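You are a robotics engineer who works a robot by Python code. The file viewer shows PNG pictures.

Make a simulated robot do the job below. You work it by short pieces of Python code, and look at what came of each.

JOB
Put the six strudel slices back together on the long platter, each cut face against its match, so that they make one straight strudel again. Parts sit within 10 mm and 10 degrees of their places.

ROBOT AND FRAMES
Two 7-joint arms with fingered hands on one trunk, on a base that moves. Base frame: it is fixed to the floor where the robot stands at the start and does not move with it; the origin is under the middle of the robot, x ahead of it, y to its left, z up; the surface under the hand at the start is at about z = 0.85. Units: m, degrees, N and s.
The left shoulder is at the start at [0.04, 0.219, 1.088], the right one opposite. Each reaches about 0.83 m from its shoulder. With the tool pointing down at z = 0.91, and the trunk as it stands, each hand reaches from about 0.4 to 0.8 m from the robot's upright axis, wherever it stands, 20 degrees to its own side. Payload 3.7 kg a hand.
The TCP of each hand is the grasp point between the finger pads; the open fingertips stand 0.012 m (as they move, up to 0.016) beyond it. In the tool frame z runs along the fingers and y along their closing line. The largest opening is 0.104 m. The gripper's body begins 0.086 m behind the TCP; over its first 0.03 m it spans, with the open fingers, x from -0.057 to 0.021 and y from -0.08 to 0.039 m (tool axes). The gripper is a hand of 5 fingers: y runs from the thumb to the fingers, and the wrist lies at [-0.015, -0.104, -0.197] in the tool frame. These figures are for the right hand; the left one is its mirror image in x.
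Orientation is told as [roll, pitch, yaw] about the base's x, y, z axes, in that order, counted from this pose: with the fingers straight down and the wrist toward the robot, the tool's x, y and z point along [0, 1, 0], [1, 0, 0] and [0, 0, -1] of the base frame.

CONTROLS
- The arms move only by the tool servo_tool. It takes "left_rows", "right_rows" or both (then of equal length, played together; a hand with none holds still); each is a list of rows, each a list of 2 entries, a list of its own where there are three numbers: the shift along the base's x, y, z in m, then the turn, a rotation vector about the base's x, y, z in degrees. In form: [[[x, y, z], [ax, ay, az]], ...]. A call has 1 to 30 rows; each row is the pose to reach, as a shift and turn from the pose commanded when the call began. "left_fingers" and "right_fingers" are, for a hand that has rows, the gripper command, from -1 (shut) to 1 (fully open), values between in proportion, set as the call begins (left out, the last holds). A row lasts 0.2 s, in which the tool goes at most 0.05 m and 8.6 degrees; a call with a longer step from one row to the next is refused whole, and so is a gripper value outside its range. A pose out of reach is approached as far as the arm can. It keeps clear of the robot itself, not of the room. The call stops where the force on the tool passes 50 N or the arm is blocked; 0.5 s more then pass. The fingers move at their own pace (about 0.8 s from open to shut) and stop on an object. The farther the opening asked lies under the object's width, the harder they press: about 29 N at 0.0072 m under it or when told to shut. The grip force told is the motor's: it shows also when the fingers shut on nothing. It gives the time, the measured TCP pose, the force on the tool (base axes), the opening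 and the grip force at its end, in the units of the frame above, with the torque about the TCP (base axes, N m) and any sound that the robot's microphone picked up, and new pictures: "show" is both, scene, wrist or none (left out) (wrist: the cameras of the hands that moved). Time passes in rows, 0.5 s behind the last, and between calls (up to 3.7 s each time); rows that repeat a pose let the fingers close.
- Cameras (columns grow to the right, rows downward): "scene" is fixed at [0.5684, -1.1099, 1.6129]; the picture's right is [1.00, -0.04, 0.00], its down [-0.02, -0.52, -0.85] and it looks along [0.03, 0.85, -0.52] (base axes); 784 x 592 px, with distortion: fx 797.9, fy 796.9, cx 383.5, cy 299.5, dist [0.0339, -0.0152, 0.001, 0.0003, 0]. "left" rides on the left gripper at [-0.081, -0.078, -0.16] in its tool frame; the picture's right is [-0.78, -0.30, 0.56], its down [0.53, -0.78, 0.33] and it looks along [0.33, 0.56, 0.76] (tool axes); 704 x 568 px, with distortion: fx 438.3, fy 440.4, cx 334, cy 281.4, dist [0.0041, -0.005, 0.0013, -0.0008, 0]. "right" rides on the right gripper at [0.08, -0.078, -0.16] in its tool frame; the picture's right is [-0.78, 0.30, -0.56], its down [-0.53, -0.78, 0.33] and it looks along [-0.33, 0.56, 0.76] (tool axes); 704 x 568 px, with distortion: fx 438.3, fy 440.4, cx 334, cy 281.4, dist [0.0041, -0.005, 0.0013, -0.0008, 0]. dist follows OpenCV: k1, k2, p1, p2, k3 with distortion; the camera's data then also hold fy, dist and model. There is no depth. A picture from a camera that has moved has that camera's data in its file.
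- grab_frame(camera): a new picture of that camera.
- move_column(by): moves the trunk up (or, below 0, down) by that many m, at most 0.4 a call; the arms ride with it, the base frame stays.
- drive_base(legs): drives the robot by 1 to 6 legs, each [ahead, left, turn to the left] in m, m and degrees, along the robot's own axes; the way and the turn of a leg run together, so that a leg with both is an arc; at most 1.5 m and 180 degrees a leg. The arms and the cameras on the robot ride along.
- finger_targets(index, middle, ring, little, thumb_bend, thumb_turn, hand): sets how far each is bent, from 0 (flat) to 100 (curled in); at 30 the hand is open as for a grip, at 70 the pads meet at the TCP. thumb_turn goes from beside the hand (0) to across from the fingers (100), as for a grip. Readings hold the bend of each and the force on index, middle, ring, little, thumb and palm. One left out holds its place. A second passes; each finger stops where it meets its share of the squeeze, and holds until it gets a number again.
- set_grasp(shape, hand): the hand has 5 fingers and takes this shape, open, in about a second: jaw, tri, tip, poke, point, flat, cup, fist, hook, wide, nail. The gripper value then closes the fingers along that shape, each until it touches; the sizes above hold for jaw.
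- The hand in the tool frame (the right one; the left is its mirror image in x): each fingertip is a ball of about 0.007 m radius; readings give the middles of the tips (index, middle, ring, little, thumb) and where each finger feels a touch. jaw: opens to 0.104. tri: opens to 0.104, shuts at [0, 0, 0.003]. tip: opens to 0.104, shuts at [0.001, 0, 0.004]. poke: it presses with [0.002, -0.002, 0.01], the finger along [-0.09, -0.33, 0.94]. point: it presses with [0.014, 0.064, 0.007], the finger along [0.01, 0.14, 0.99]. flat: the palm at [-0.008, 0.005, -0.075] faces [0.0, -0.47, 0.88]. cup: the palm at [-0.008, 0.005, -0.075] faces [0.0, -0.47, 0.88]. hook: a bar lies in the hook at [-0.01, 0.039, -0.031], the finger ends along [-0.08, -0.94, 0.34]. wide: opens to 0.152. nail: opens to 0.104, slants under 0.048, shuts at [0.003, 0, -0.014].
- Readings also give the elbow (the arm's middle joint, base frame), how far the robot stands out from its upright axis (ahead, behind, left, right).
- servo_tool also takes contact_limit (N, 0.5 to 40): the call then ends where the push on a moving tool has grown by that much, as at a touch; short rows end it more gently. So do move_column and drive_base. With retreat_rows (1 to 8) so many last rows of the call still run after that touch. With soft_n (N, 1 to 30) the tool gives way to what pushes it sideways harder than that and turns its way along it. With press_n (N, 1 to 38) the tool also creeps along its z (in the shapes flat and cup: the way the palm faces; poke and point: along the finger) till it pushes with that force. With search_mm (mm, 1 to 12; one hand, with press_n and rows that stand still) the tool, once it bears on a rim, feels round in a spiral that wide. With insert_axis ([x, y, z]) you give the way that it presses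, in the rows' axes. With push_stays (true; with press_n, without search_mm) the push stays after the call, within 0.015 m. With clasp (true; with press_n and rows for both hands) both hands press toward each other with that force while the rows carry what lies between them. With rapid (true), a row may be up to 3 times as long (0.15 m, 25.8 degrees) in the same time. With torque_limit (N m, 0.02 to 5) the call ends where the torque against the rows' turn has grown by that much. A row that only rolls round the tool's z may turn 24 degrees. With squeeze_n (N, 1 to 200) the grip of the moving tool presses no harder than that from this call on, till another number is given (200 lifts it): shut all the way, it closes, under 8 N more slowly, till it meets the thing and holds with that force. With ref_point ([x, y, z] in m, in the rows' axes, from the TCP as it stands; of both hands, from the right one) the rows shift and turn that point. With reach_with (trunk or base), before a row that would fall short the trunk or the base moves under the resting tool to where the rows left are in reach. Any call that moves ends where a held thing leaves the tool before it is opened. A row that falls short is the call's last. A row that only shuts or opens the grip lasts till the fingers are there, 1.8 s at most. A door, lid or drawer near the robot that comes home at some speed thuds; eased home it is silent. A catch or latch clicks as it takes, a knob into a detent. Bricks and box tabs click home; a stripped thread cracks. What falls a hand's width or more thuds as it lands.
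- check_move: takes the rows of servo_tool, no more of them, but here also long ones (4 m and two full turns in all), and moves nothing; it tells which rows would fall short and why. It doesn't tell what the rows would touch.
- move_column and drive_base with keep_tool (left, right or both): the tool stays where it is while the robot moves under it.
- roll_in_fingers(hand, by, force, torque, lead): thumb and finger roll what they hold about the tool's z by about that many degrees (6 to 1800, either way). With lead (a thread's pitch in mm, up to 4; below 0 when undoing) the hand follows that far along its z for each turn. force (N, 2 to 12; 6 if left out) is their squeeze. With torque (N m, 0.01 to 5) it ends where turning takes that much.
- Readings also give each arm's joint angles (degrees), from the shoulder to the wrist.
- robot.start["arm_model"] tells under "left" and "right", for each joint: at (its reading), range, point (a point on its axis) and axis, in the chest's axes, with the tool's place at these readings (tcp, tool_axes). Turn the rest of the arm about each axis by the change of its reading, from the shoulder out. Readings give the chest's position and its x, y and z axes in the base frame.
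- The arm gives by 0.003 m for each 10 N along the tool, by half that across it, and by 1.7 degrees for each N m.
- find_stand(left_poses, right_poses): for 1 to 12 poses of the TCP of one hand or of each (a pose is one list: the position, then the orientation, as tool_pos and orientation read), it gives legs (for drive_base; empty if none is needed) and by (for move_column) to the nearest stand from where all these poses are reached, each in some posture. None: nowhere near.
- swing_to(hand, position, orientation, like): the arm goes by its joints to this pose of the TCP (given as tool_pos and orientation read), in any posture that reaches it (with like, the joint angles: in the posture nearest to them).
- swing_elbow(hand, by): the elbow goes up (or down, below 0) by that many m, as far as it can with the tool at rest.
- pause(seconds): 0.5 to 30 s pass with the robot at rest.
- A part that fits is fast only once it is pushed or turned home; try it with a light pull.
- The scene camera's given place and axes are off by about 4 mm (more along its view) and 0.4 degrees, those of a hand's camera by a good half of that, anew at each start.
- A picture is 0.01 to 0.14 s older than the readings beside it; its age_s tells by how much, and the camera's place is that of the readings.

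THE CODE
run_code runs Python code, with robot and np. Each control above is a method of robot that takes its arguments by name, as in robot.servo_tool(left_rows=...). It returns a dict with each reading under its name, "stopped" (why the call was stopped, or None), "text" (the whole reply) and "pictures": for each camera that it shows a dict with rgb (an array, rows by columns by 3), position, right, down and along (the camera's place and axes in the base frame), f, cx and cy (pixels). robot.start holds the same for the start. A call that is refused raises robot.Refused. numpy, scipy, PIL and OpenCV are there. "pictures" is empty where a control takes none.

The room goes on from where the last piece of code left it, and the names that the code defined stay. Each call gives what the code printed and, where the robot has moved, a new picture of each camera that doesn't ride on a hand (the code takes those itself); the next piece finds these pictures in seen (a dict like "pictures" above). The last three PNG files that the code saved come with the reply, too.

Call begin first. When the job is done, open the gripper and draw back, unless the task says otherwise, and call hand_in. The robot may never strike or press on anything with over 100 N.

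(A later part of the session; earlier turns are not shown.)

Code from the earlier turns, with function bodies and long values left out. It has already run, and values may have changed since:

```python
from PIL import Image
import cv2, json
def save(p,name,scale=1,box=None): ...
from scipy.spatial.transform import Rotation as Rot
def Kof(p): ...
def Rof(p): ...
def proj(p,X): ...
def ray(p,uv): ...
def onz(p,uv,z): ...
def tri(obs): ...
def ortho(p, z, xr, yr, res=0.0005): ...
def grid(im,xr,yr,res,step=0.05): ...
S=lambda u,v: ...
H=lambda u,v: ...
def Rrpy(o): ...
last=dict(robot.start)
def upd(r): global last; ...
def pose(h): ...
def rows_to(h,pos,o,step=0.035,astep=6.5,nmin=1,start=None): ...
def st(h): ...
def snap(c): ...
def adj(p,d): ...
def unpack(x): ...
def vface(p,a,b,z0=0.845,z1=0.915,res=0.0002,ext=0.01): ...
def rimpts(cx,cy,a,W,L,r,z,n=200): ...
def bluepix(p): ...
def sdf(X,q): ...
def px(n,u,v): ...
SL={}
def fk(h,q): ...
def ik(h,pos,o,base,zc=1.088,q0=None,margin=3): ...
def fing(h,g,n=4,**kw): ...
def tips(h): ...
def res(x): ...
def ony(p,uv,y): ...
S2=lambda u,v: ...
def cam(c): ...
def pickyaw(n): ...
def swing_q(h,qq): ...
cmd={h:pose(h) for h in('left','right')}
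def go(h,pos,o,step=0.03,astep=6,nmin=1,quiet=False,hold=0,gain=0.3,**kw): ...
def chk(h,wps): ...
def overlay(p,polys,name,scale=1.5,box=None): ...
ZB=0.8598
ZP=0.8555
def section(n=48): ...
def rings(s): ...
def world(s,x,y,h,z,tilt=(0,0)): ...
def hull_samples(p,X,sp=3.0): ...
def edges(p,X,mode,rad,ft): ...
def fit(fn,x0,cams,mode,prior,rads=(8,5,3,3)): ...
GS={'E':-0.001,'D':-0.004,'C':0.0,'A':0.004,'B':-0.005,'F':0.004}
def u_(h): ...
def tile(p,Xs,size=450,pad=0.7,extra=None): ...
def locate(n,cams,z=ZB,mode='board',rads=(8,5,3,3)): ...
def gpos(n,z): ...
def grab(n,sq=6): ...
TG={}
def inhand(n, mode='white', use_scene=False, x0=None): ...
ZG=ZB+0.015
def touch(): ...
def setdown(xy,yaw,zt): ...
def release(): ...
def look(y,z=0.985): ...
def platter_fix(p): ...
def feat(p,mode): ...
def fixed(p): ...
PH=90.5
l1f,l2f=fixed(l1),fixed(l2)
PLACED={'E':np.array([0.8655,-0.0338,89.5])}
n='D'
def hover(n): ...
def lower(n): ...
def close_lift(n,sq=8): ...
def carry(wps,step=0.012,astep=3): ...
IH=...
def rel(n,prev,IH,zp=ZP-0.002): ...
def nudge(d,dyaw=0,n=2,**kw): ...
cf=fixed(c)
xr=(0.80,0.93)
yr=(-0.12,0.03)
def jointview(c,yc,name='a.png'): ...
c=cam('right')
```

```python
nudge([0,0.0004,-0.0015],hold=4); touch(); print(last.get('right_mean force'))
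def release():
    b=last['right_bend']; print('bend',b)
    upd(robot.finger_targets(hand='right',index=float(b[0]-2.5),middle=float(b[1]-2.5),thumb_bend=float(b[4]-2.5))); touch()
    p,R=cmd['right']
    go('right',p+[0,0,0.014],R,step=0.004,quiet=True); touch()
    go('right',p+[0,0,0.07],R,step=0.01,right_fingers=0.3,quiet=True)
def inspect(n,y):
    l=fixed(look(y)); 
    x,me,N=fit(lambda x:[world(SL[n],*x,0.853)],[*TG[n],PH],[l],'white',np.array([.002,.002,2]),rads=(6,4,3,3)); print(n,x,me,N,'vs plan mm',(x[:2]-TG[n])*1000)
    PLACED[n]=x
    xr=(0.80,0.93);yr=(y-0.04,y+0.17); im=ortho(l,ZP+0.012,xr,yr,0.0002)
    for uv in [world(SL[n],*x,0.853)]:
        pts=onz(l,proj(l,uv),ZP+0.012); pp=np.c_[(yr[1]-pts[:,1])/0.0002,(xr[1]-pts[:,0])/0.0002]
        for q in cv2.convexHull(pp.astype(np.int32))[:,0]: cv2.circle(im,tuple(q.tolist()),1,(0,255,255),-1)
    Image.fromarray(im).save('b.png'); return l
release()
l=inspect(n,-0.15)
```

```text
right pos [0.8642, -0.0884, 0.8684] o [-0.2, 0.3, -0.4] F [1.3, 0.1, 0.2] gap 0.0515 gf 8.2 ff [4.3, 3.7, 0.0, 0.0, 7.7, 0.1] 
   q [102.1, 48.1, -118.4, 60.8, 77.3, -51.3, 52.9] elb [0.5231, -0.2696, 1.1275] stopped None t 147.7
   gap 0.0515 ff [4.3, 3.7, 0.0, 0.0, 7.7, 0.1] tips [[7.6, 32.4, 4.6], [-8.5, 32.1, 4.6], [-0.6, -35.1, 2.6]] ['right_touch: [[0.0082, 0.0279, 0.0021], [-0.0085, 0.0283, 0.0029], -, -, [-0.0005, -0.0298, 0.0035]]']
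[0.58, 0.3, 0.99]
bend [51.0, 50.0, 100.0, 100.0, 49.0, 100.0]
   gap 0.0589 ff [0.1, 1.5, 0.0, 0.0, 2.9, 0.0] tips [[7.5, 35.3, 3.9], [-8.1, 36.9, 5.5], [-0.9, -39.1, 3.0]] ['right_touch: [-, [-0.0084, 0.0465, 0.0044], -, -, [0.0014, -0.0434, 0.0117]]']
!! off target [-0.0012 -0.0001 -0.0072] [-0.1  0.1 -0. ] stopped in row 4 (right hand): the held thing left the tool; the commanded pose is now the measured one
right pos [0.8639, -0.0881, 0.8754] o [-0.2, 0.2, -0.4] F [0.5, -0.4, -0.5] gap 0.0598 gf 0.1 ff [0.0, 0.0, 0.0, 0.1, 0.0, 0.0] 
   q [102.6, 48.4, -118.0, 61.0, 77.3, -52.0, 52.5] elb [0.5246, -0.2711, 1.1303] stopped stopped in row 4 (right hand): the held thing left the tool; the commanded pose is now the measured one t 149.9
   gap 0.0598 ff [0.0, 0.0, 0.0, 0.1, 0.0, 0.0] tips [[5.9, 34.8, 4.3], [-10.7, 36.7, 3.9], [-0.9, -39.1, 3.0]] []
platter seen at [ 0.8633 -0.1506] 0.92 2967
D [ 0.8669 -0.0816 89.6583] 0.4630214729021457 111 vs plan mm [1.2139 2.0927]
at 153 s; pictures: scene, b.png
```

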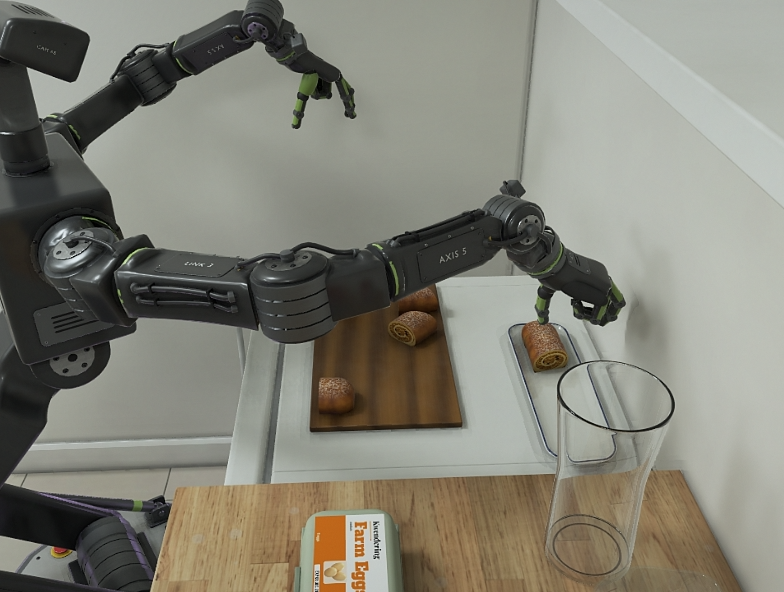

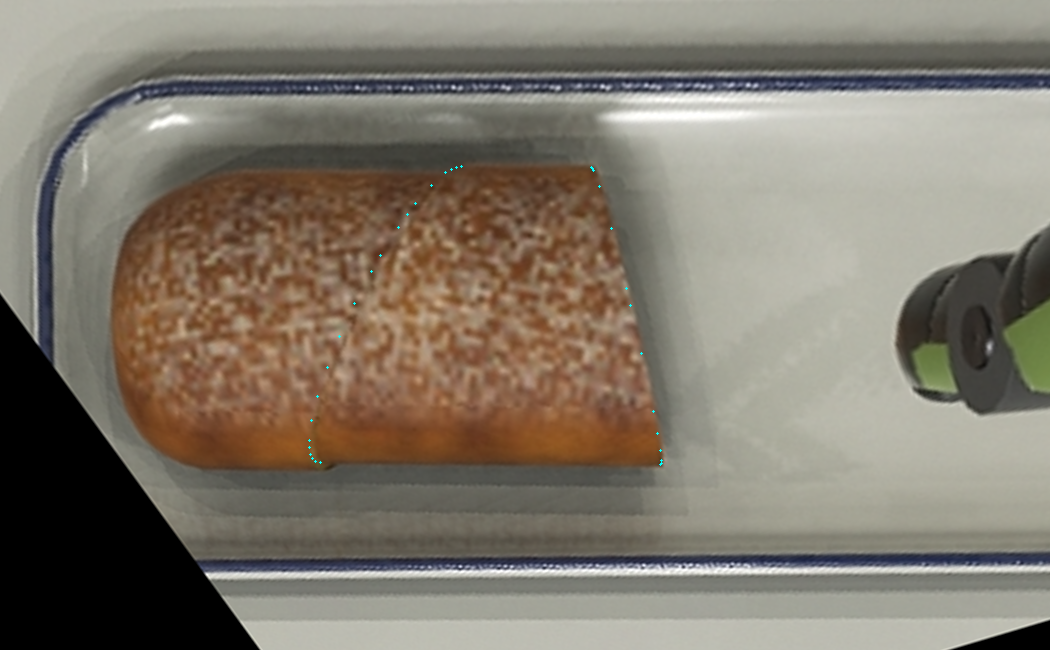

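```python
n='C'
SL[n]['c']=SL[n]['c']+[-0.0015,-0.002]
print(chk('right',[(gpos(n,0.97),[0,0,pickyaw(n)]),(gpos(n,ZG),[0,0,pickyaw(n)])]))
xs=hover(n)
```

```text
every row is in reach
right pos [0.5424, 0.1014, 0.9242] o [-0.1, -0.1, -68.9] F [-0.2, 0.7, 0.7] gap 0.0782 gf 0.0 ff [0.1, 0.0, 0.1, 0.1, 0.1, 0.1] 
   q [119.1, 10.5, -124.5, 88.4, 110.9, -101.3, 162.4] elb [0.4815, -0.0777, 1.2312] stopped None t 158.0
  gap 0.0782 bend [40.0, 40.0, 95.0, 96.0, 40.0, 99.0] tips [[8, 46, 4], [-9, 46, 4], [-25, -8, -57], [-35, -8, -62], [0, -46, 4]]
C at [ 0.5406  0.0995 21.1479] shift [-1.3989 -2.1298] -0.1 res 0.49 113
C at [ 0.5413  0.0995 21.0872] shift [-0.7048 -2.0405] -0.1 res 0.51 107
at 158 s; pictures: scene, a.png
```

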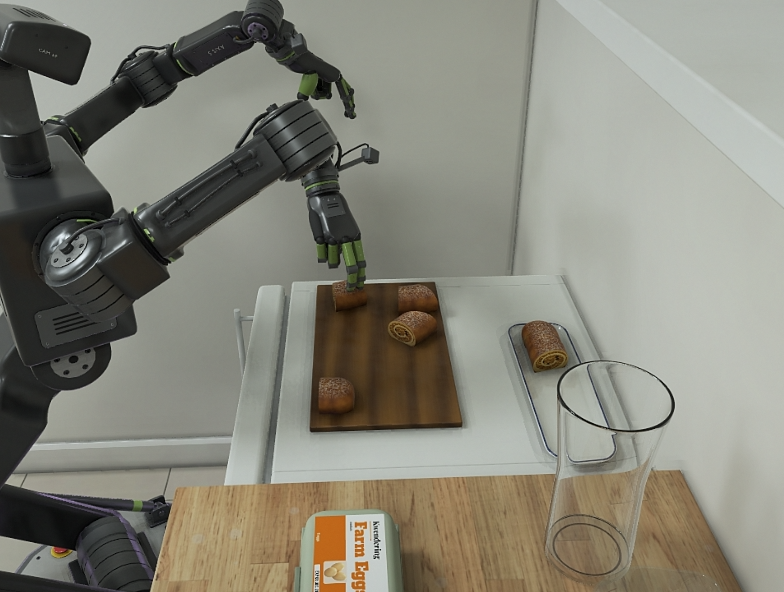

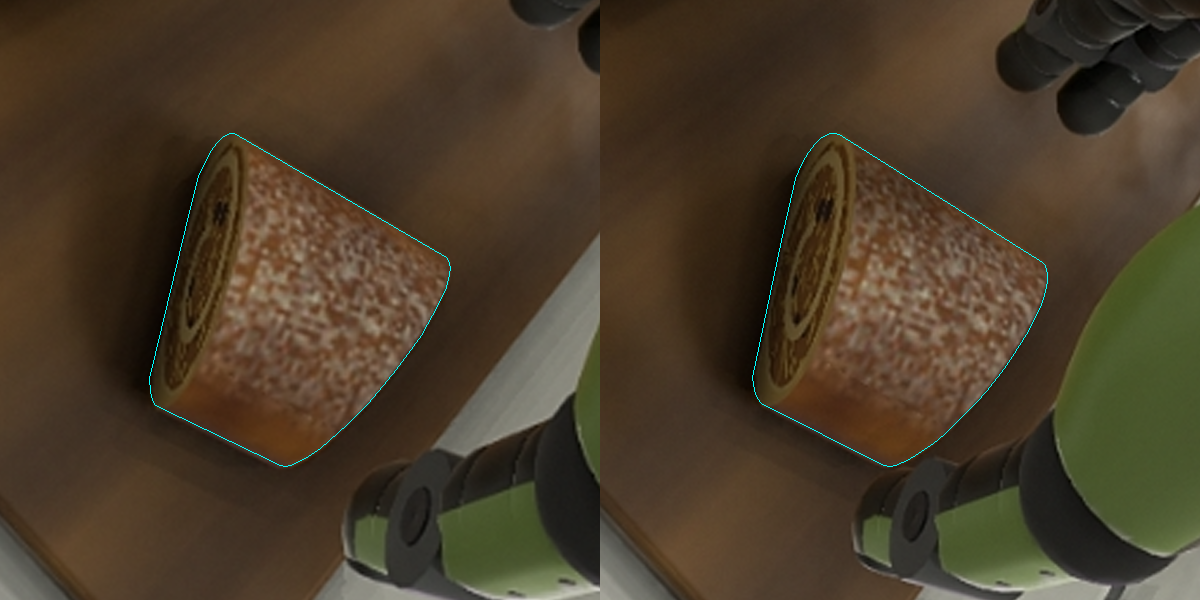

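```python
x=np.mean(xs,0); SL[n]['c']=x[:2]; SL[n]['h']=x[2]
x=lower(n)
if not last['stopped']: close_lift(n)
```

```text
right pos [0.5405, 0.0998, 0.8753] o [-0.1, -0.1, -68.9] F [-0.6, 1.0, 0.0] gap 0.0782 gf 0.1 ff [0.1, 0.0, 0.0, 0.0, 0.0, 0.1] 
   q [113.8, 9.8, -126.3, 89.0, 107.6, -97.3, 165.5] elb [0.49, -0.0691, 1.2052] stopped None t 160.5
C at [ 0.5411  0.1004 20.3049] shift [0.2262 0.8895] -0.8 res 0.49 80
tips in slice frame
 [[  8.1 -46.2  11.6]
 [ -9.3 -46.6  11.8]
 [ -1.   46.   11.9]]
finger side -29.8 29.8 thumb side -15.4 15.4
   gap 0.0522 ff [4.2, 3.7, 0.1, 0.0, 8.1, 0.0] tips [[8.1, 32.5, 3.7], [-9.1, 32.7, 4.1], [0.8, -35.9, 3.6]] ['right_touch: [[0.0077, 0.0274, 0.0017], [-0.0092, 0.0264, 0.0033], -, -, [0.0006, -0.0312, 0.0026]]']
   gap 0.0522 ff [4.1, 3.7, 0.1, 0.0, 8.1, 0.0] tips [[8.1, 32.5, 3.7], [-9.1, 32.7, 4.1], [0.8, -35.9, 3.6]] ['right_touch: [[0.0076, 0.0268, 0.002], [-0.0087, 0.0263, 0.0032], -, -, [0.0006, -0.0312, 0.0021]]']
[-0.15, 0.22, -0.67]
   gap 0.052 ff [4.1, 3.6, 0.0, 0.1, 7.9, 0.0] tips [[8.1, 32.5, 3.7], [-9.1, 32.7, 4.1], [-0.1, -35.7, 2.7]] ['right_touch: [[0.008, 0.0274, 0.0022], [-0.0092, 0.0271, 0.0034], -, -, [0.0, -0.0317, 0.0022]]']
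at 167 s; pictures: scene, a.png
```

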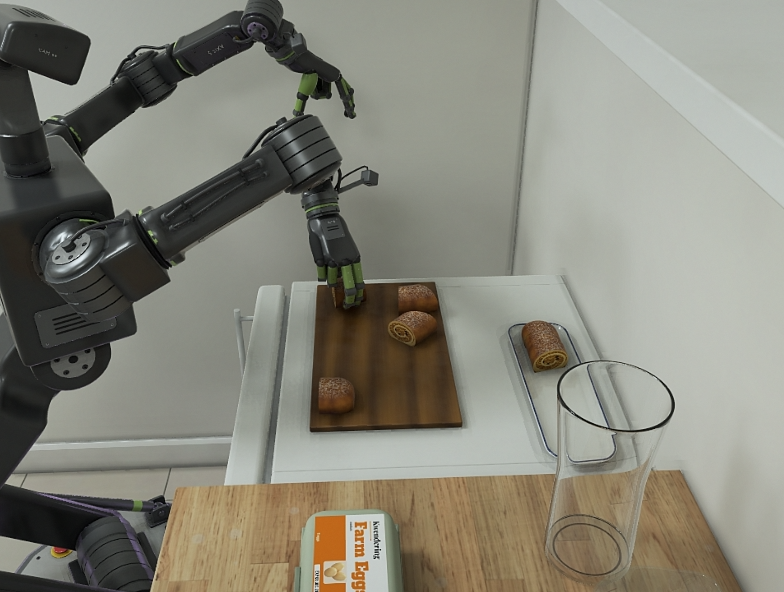

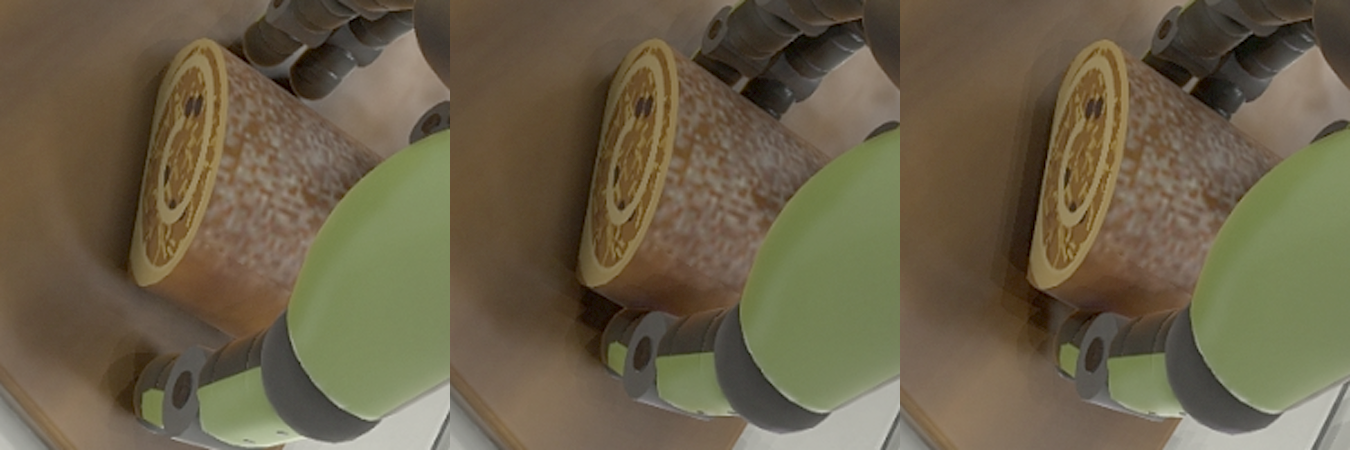

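```python
ok=carry([(gpos(n,0.893),pickyaw(n)),([0.55,0.0,0.893],-45),([0.575,-0.10,0.893],-15),([0.66,-0.12,0.893],0.5),([0.78,-0.15,0.893],0.5),([0.8665,-0.15,0.893],0.5)])
if ok:
    IH=inhand(n,use_scene=False,x0=[-GS[n],-0.0015,0,0.0155,0,0]); c=cam('right'); platter_fix(c)
    go('right',[0.8665,-0.14,0.8745],[0,0,0.3-IH[2]],step=0.003,contact_limit=2.5); touch()
    c=cam('right'); jointview(fixed(c),-0.11,'b.png')
```

```text
right pos [0.8658, -0.1475, 0.892] o [0.3, 0.0, 0.6] F [0.0, -0.4, -1.4] gap 0.0509 gf 8.1 ff [3.5, 3.4, 0.0, 0.0, 6.8, 0.0] 
   q [105.3, 56.3, -117.7, 63.4, 79.2, -51.1, 44.3] elb [0.5027, -0.3145, 1.1348] stopped None t 180.7
   gap 0.0509 ff [3.5, 3.4, 0.0, 0.0, 6.8, 0.0] tips [[9.6, 32.0, 4.0], [-9.1, 32.7, 4.1], [1.6, -36.3, 2.8]] ['right_touch: [[0.009, 0.0273, 0.0015], [-0.0098, 0.0269, 0.0017], -, -, [0.0012, -0.0301, 0.0015]]']
in hand [ 0.0017 -0.0026  0.6022  0.0121 -0.1035 -1.5462] res 0.34 80
platter seen at [ 0.8633 -0.152 ] 0.97 3726
right pos [0.8656, -0.1395, 0.8753] o [-0.3, 0.1, -0.3] F [-0.3, 0.8, 0.2] gap 0.0509 gf 7.8 ff [3.6, 3.4, 0.0, 0.1, 7.0, 0.0] 
   q [103.5, 54.3, -119.4, 62.5, 78.4, -49.5, 47.8] elb [0.5118, -0.301, 1.134] stopped None t 182.8
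   gap 0.0509 ff [3.6, 3.4, 0.0, 0.1, 7.0, 0.0] tips [[9.6, 32.0, 4.0], [-9.1, 32.7, 4.1], [0.6, -35.1, 2.8]] ['right_touch: [[0.0087, 0.0273, 0.0022], [-0.0092, 0.0275, 0.0031], -, -, [0.001, -0.0307, 0.0011]]']
platter seen at [ 0.8651 -0.1523] 1.0 4335
at 183 s; pictures: scene, a.png, b.png
```

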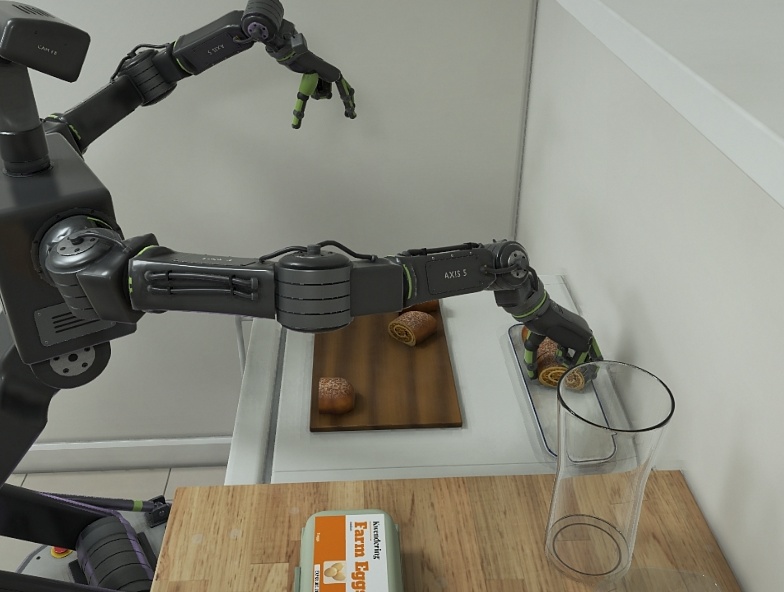

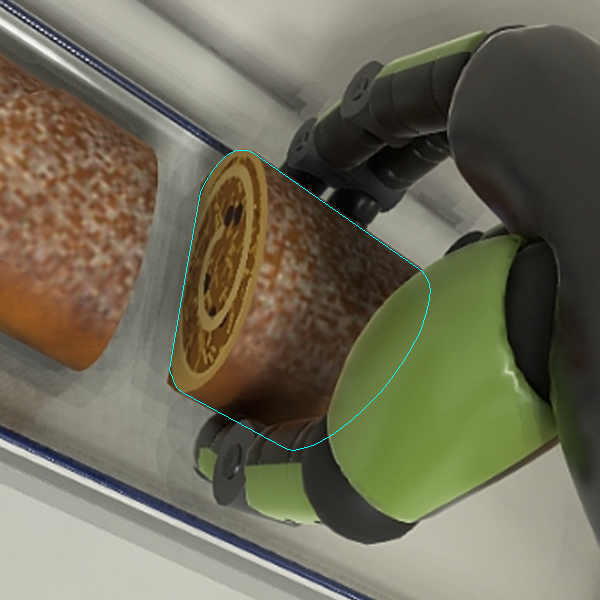

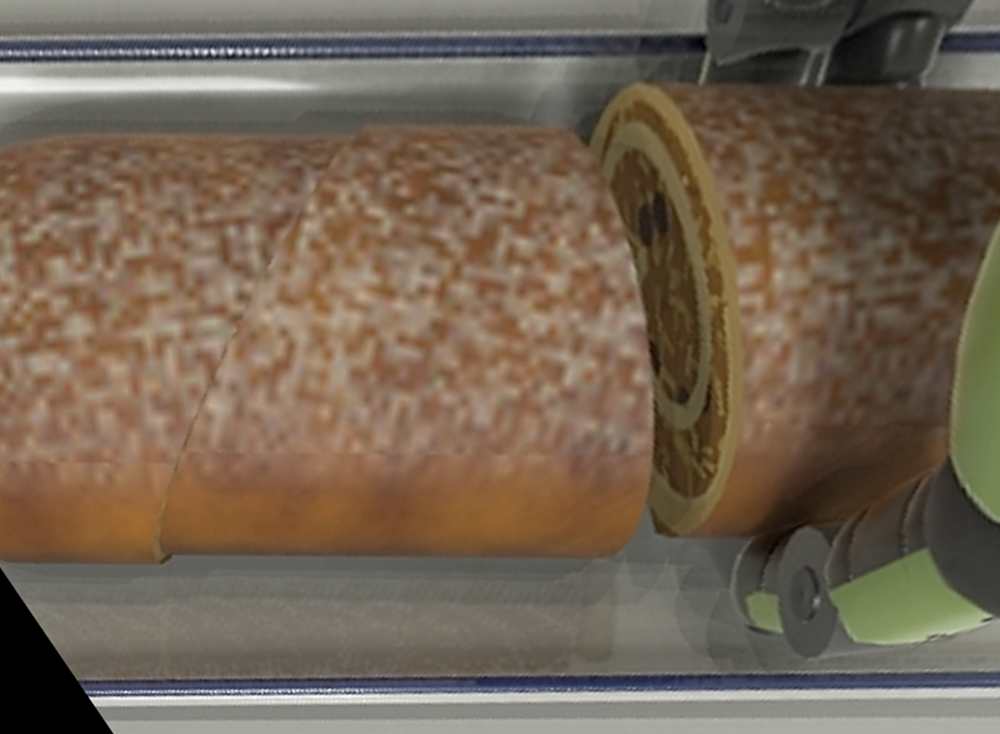

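```python
nudge([-0.0008,0.005,-0.004],hold=3); touch(); print(last.get('right_mean force'))
c=cam('right'); jointview(fixed(c),-0.11,'b.png')
save(snap('scene'),'a.png',8,(500,310,620,410))
```

```text
right pos [0.8646, -0.136, 0.8709] o [-0.3, 0.0, -0.3] F [0.5, -0.7, -0.4] gap 0.0509 gf 8.1 ff [3.7, 3.3, 0.0, 0.1, 6.9, 0.1] 
   q [103.0, 53.9, -119.4, 62.7, 77.9, -49.3, 48.8] elb [0.5146, -0.2995, 1.1311] stopped None t 184.5
   gap 0.0509 ff [3.7, 3.3, 0.0, 0.1, 6.9, 0.1] tips [[9.6, 32.0, 4.0], [-9.1, 32.7, 4.1], [0.6, -35.1, 2.8]] ['right_touch: [[0.0085, 0.0265, 0.0016], [-0.0089, 0.027, 0.0023], -, -, [0.0014, -0.0295, 0.0014]]']
[0.31, -0.23, -0.73]
platter seen at [ 0.8642 -0.1524] 1.18 4527
at 185 s; pictures: scene, b.png, a.png
```

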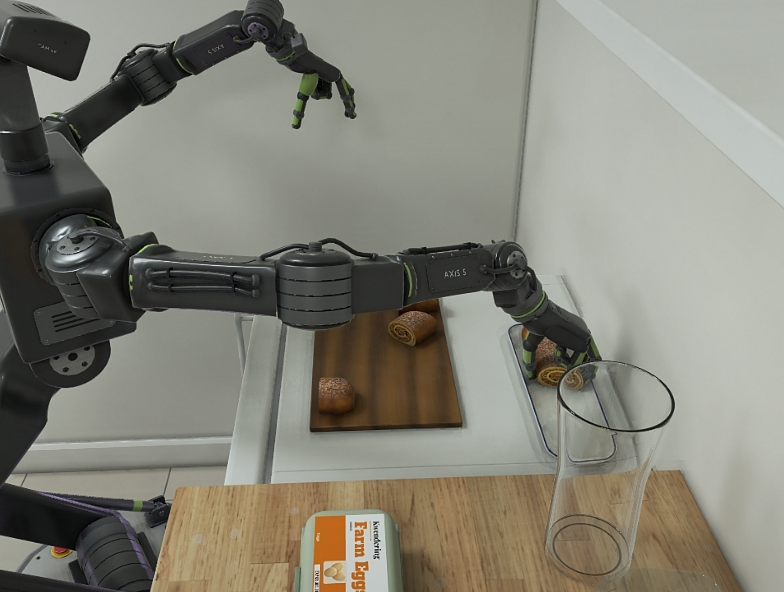

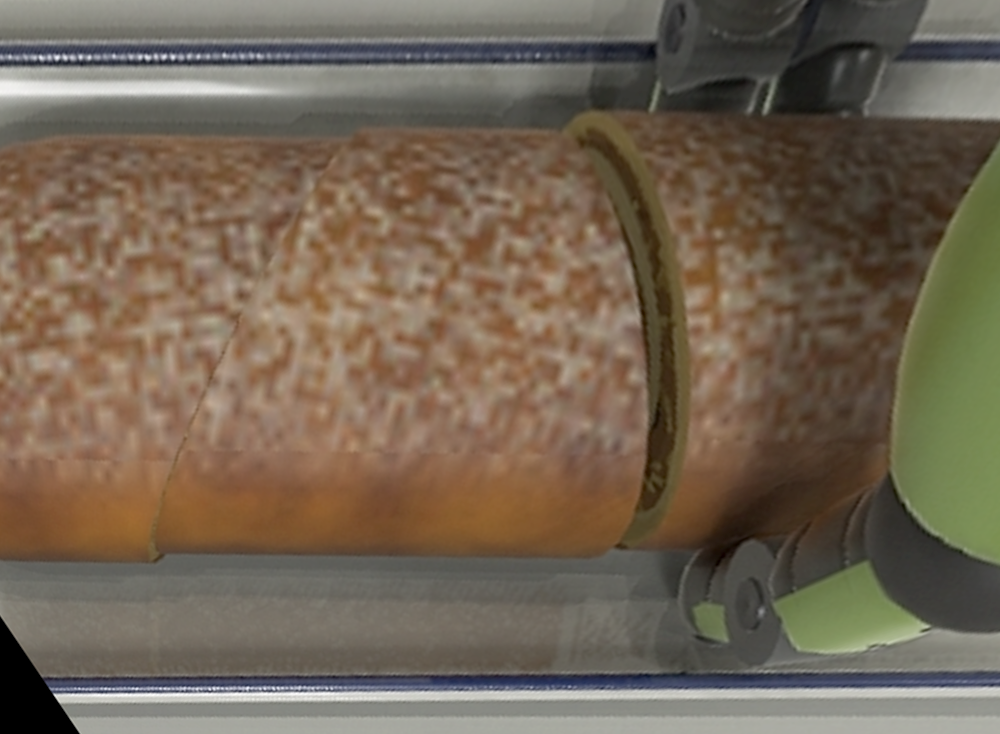

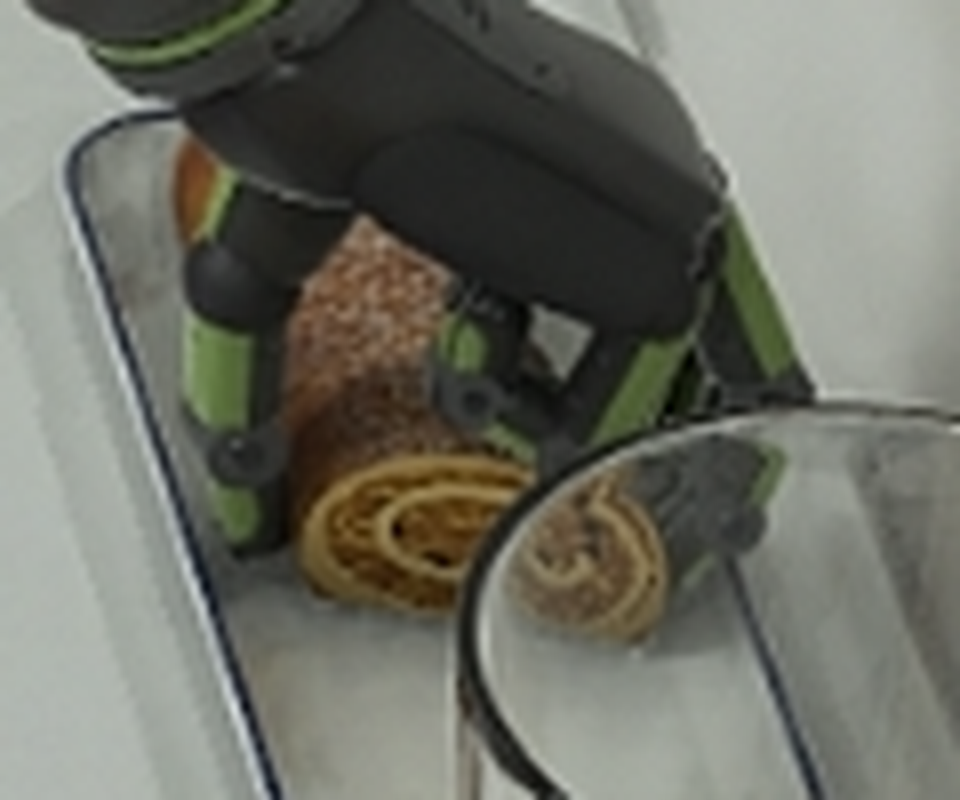

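```python
nudge([-0.0003,0.003,-0.0018],0.4,hold=3); touch(); print(last.get('right_mean force'))
c=cam('right'); jointview(fixed(c),-0.11,'b.png')
```

```text
right pos [0.8672, -0.1322, 0.8698] o [-0.2, 0.3, 0.0] F [0.4, -0.3, -0.6] gap 0.0509 gf 8.5 ff [4.0, 3.2, 0.0, 0.1, 7.1, 0.1] 
   q [102.6, 53.6, -119.2, 62.4, 78.1, -49.0, 48.4] elb [0.5118, -0.298, 1.1289] stopped None t 185.9
   gap 0.0509 ff [4.0, 3.2, 0.0, 0.1, 7.1, 0.1] tips [[9.6, 32.0, 4.0], [-9.1, 32.7, 4.1], [0.6, -36.5, 3.3]] ['right_touch: [[0.0092, 0.027, 0.0014], [-0.0089, 0.0264, 0.0015], -, -, [0.001, -0.0297, 0.0008]]']
[-0.4, -0.12, -0.64]
platter seen at [ 0.8637 -0.1531] 1.06 4714
at 186 s; pictures: scene, b.png
```

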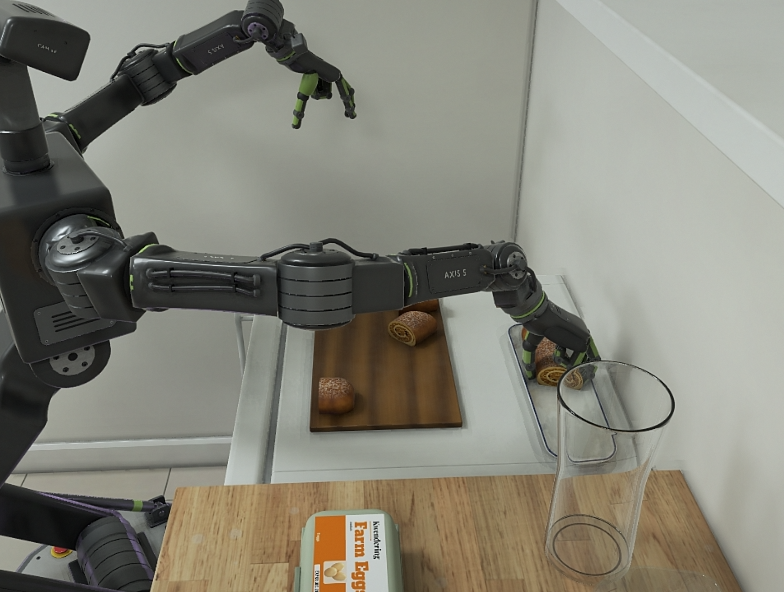

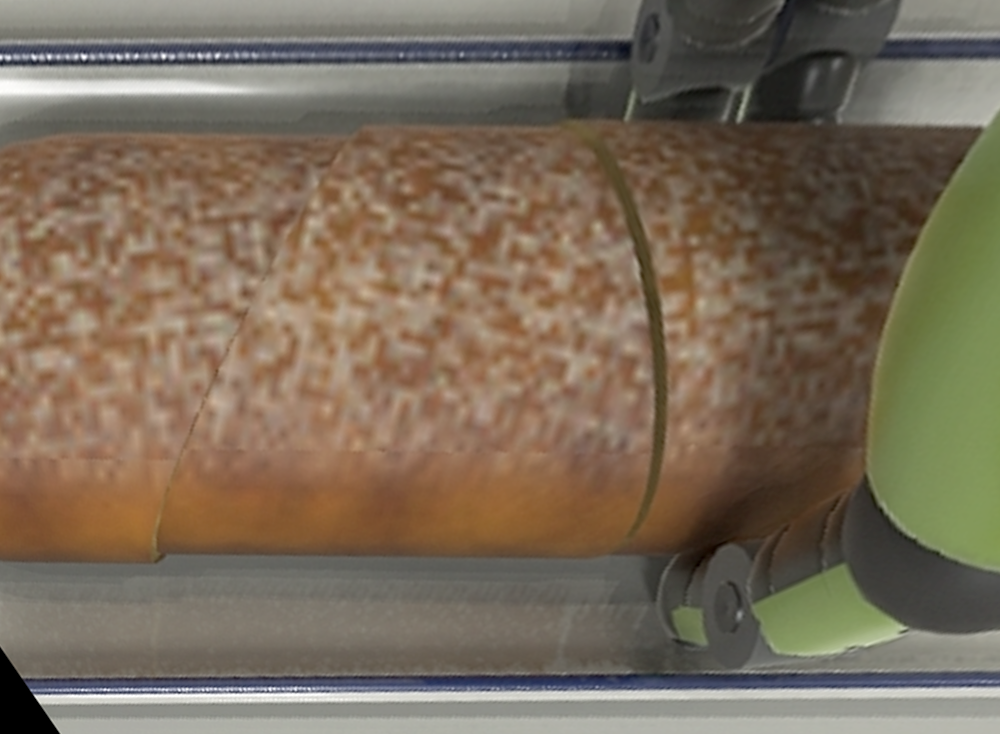

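```python
def release(k=2.0):
    b=last['right_bend']; print('bend',b)
    upd(robot.finger_targets(hand='right',index=float(b[0]-k),middle=float(b[1]-k),thumb_bend=float(b[4]-k))); touch()
    p,R=cmd['right']
    go('right',p+[0,0,0.012],R,step=0.003,quiet=True); touch()
    p,R=cmd['right']
    go('right',[p[0],p[1],0.94],R,step=0.01,right_fingers=0.3,quiet=True)
nudge([-0.0004,0.0007,0],hold=2,quiet=True)
release()
l=inspect(n,-0.19)
```

```text
bend [51.0, 51.0, 100.0, 100.0, 50.0, 99.0]
   gap 0.0585 ff [0.0, 0.4, 0.0, 0.0, 0.8, 0.0] tips [[9.3, 35.0, 4.0], [-8.4, 32.2, 3.5], [0.2, -37.8, 2.6]] ['right_touch: [-, [-0.009, 0.0269, 0.0041], -, -, [0.0036, -0.0379, 0.0089]]']
   gap 0.0588 ff [0.0, 0.1, 0.0, 0.0, 0.3, 0.0] tips [[9.3, 35.0, 4.0], [-9.3, 32.5, 5.6], [2.0, -39.3, 2.9]] []
platter seen at [ 0.8654 -0.1527] 0.93 2819
C [ 0.8643 -0.1259 86.7862] 0.014911958763629496 110 vs plan mm [-1.6316  3.9671]
at 192 s; pictures: scene, b.png
```

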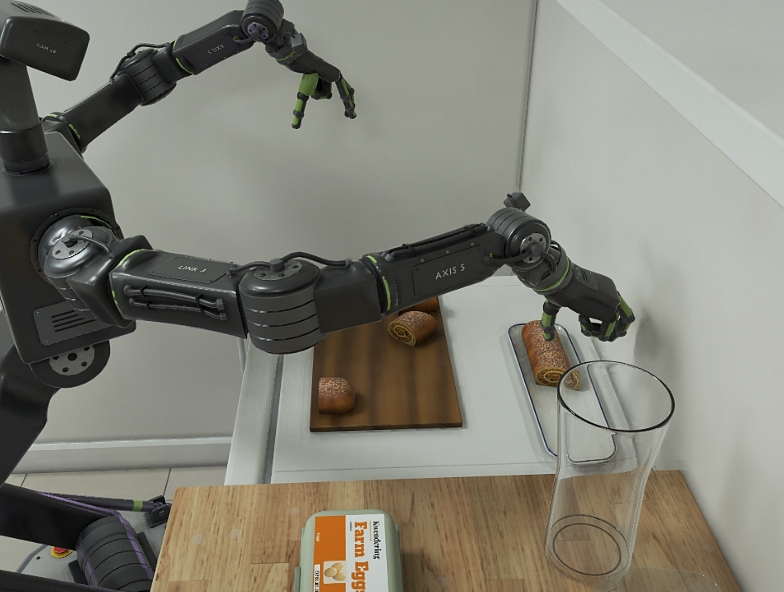

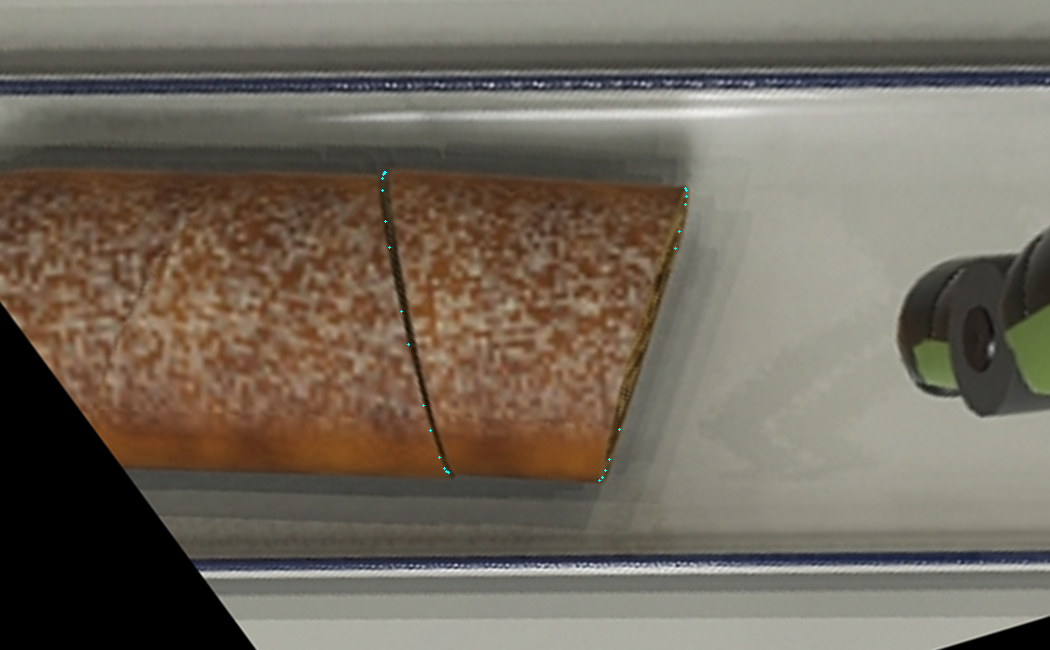

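```python
n='A'
SL[n]['c']=SL[n]['c']+[-0.001,-0.001]
print(chk('right',[([0.75,-0.05,0.98],[0,0,40]),(gpos(n,0.97),[0,0,pickyaw(n)]),(gpos(n,ZG),[0,0,pickyaw(n)])]))
go('right',[0.75,-0.05,0.98],[0,0,40],quiet=True)
xs=hover(n)
```

```text
every row is in reach
right pos [0.6539, 0.0802, 0.9249] o [0.0, 0.0, 101.3] F [0.2, -0.1, 0.6] gap 0.0747 gf 0.0 ff [0.0, 0.0, 0.0, 0.1, 0.0, 0.1] 
   q [97.8, 48.0, -97.4, 78.5, 121.6, -62.4, -47.6] elb [0.5245, -0.2673, 1.1241] stopped None t 198.2
  gap 0.0747 bend [40.0, 40.0, 95.0, 96.0, 42.0, 99.0] tips [[8, 46, 4], [-9, 46, 4], [-25, -7, -56], [-36, -8, -62], [0, -47, 3]]
A at [   0.6557    0.0847 -168.8703] shift [-3.3657  3.4385] -0.3 res 0.02 108
A at [   0.657     0.083  -168.7324] shift [-2.0594  1.8078] -0.2 res 0.46 107
at 198 s; pictures: scene, a.png
```

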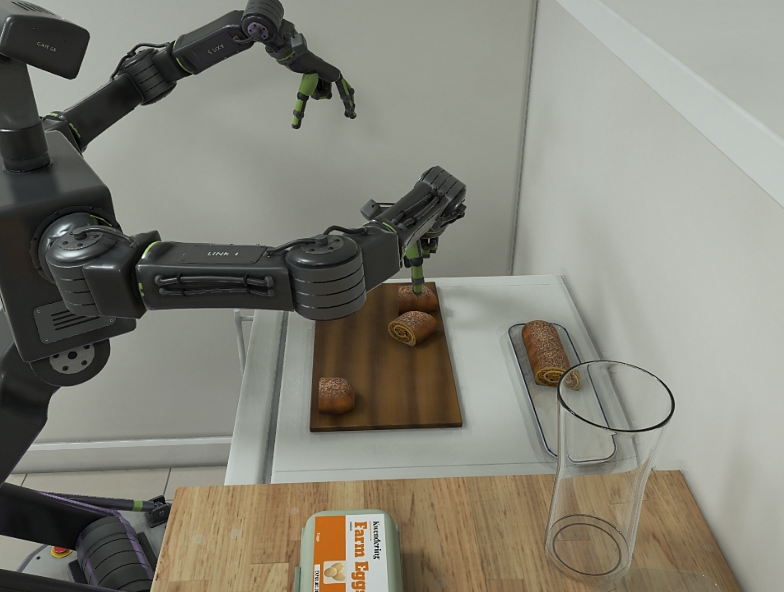

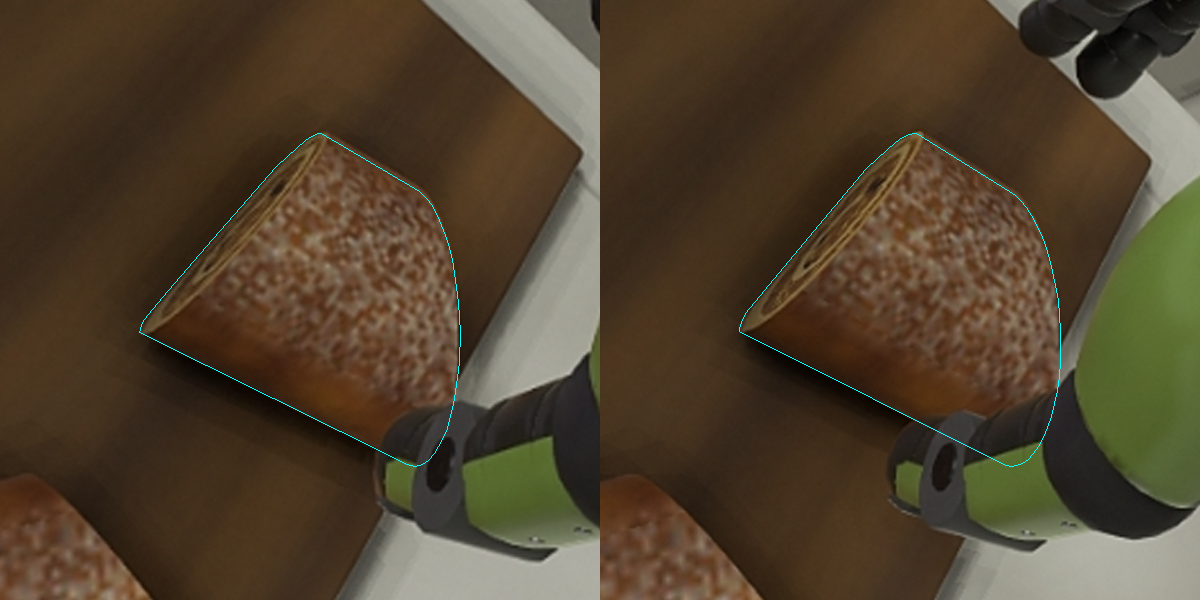

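```python
x=np.mean(xs,0); SL[n]['c']=x[:2]; SL[n]['h']=x[2]
ZG=ZB+0.016
x=lower(n)
```

```text
right pos [0.6533, 0.0833, 0.8766] o [0.0, 0.0, 101.3] F [0.4, 0.4, 0.2] gap 0.0747 gf 0.1 ff [0.0, 0.0, 0.0, 0.0, 0.1, 0.0] 
   q [93.5, 47.6, -99.5, 78.7, 121.2, -57.0, -50.0] elb [0.5288, -0.2627, 1.1062] stopped None t 200.6
A at [   0.6569    0.0841 -168.2923] shift [0.5574 0.2178] 0.5 res 0.48 99
tips in slice frame
 [[ 11.3 -46.3  12.8]
 [ -5.2 -45.7  12.7]
 [  4.3  46.6  13.6]]
finger side -9.3 17.5 thumb side -40.1 31.9
at 201 s; pictures: scene, a.png
```

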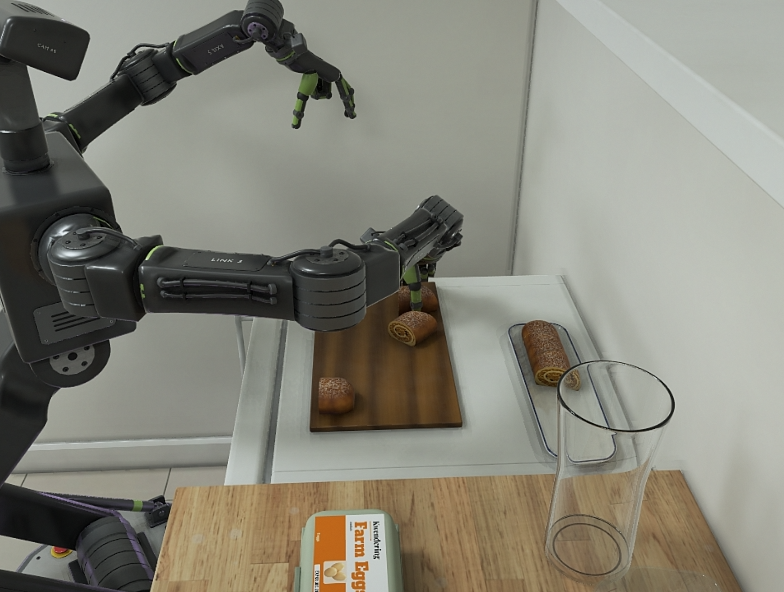

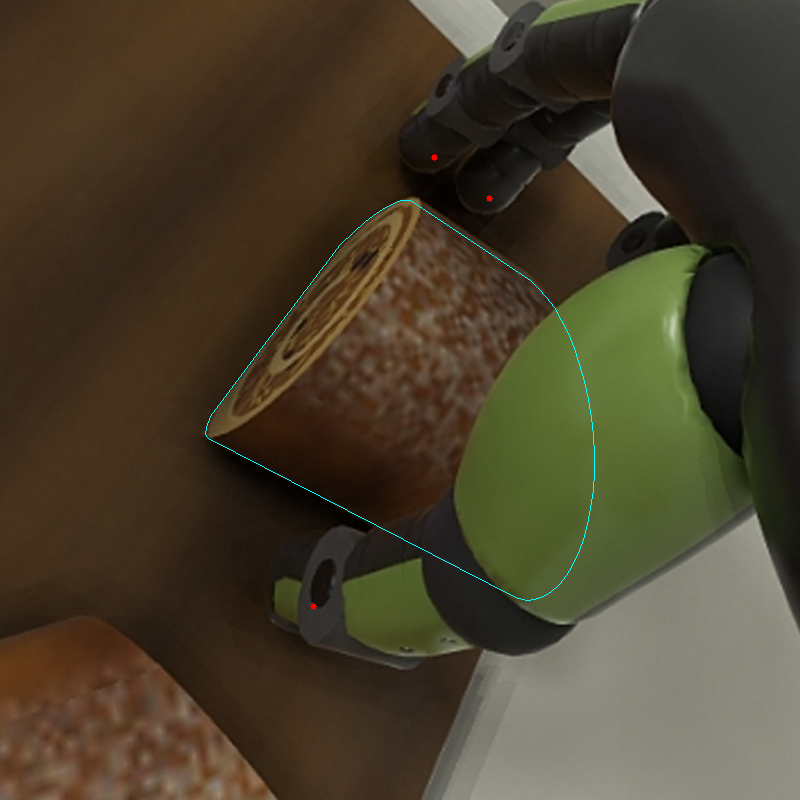

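```python
close_lift(n,7)
```

```text
gap 0.0532 ff [3.5, 3.4, 0.0, 0.0, 6.7, 0.1] tips [[8.9, 35.0, 4.0], [-9.2, 34.3, 4.8], [0.3, -34.1, 2.2]] ['right_touch: [[0.0087, 0.0302, 0.0048], [-0.0085, 0.0289, 0.003], -, -, [0.0007, -0.0281, 0.0032]]']
   gap 0.0531 ff [3.4, 3.3, 0.0, 0.0, 6.7, 0.0] tips [[8.9, 35.0, 4.0], [-9.2, 34.3, 4.8], [0.3, -34.1, 2.2]] ['right_touch: [[0.0088, 0.0292, 0.0038], [-0.009, 0.0291, 0.0044], -, -, [-0.0001, -0.0277, 0.0029]]']
[0.05, 0.15, -0.29]
   gap 0.0531 ff [3.5, 3.3, 0.0, 0.1, 6.5, 0.0] tips [[8.9, 35.0, 4.0], [-9.2, 34.3, 4.8], [0.3, -34.1, 2.2]] ['right_touch: [[0.0083, 0.0285, 0.004], [-0.0088, 0.0292, 0.0043], -, -, [0.0004, -0.0278, 0.0033]]']
at 208 s; pictures: scene, a.png
```

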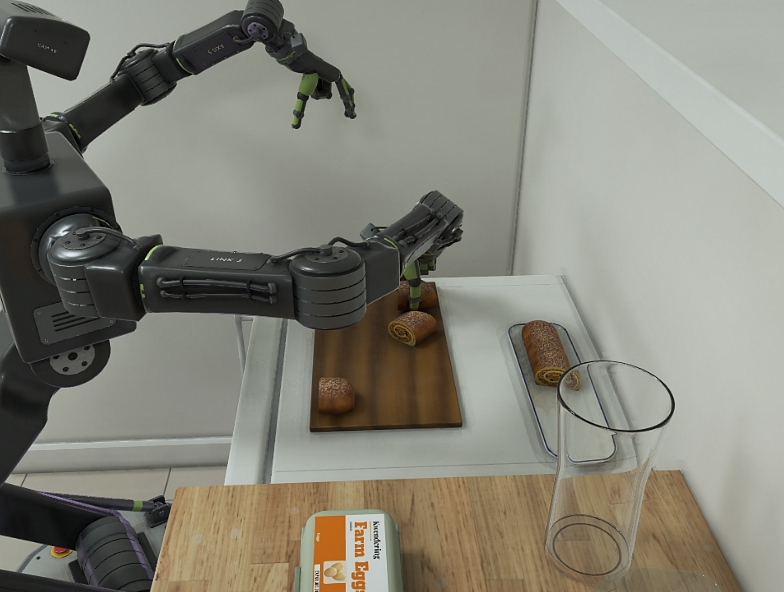

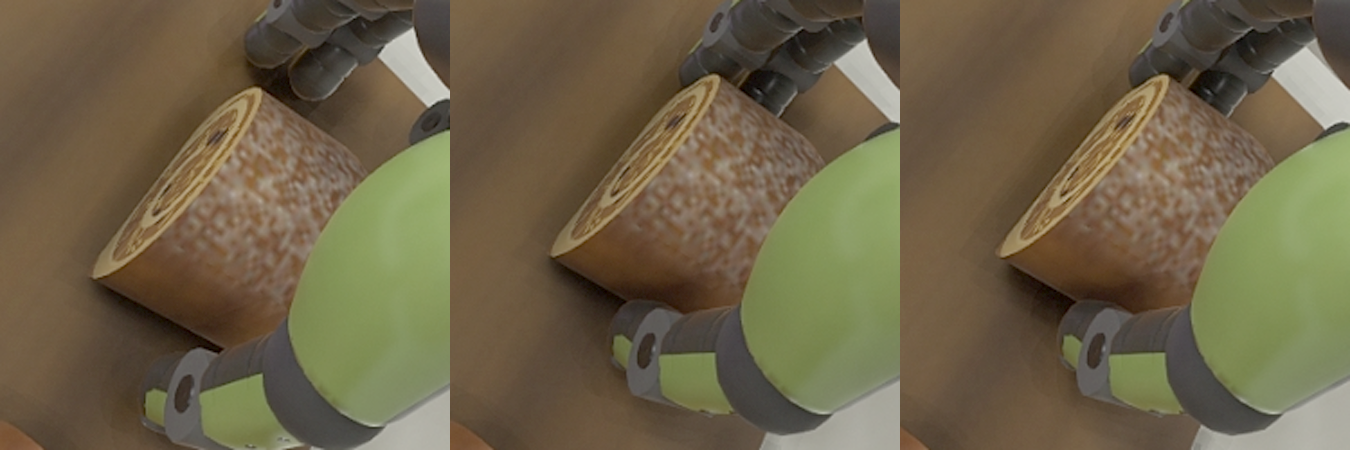

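```python
ok=carry([(gpos(n,0.887),pickyaw(n)),([0.755,0.08,0.887],70)])
if ok and last['right_finger_gap']>0.0515: ok=carry([([0.758,-0.08,0.887],20)])
if ok and last['right_finger_gap']>0.0515: ok=carry([([0.76,-0.20,0.893],0.8)])
if ok and last['right_finger_gap']>0.0515:
    IH=inhand(n,use_scene=False,x0=[-GS[n],0.0005,0,0.016,0,0])
```

```text
right pos [0.7559, 0.081, 0.8876] o [0.1, 0.0, 70.1] F [1.0, -0.1, -0.8] gap 0.0528 gf 7.0 ff [3.6, 3.3, 0.1, 0.0, 6.8, 0.0] 
   q [98.2, 42.9, -105.9, 64.6, 115.3, -48.7, -26.0] elb [0.5291, -0.2372, 1.1209] stopped None t 210.7
   gap 0.0528 ff [3.6, 3.3, 0.1, 0.0, 6.8, 0.0] tips [[7.7, 33.7, 4.5], [-9.2, 34.3, 4.8], [0.3, -34.1, 2.2]] ['right_touch: [[0.0079, 0.0281, 0.0045], [-0.0078, 0.0287, 0.0045], -, -, [-0.0007, -0.028, 0.003]]']
right pos [0.7568, -0.0812, 0.8862] o [0.1, -0.1, 19.8] F [1.2, 0.3, -0.7] gap 0.0528 gf 7.3 ff [3.2, 3.4, 0.0, 0.0, 6.4, 0.0] 
   q [111.5, 65.4, -119.8, 93.8, 71.2, -51.1, 47.7] elb [0.4823, -0.3565, 1.1352] stopped None t 214.5
   gap 0.0528 ff [3.2, 3.4, 0.0, 0.0, 6.4, 0.0] tips [[9.1, 34.1, 3.9], [-8.3, 34.6, 3.3], [0.3, -34.1, 2.2]] ['right_touch: [[0.0087, 0.029, 0.0041], [-0.0081, 0.0291, 0.0044], -, -, [0.0, -0.028, 0.003]]']
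right pos [0.7598, -0.2005, 0.891] o [0.0, 0.0, 0.6] F [-1.1, -0.8, -0.4] gap 0.0528 gf 7.4 ff [3.2, 3.3, 0.0, 0.0, 6.4, 0.1] 
   q [113.9, 79.1, -117.6, 96.7, 64.2, -61.2, 54.9] elb [0.4361, -0.4143, 1.1146] stopped None t 217.0
   gap 0.0528 ff [3.2, 3.3, 0.0, 0.0, 6.4, 0.1] tips [[9.1, 34.1, 3.9], [-8.3, 34.6, 3.3], [0.3, -34.1, 2.2]] ['right_touch: [[0.0089, 0.029, 0.0042], [-0.0074, 0.0294, 0.0039], -, -, [0.0003, -0.0288, 0.0033]]']
in hand [-0.0046  0.0017 -0.9625  0.0158 -0.0934  0.0524] res 0.08 72
at 217 s; pictures: scene, a.png
```

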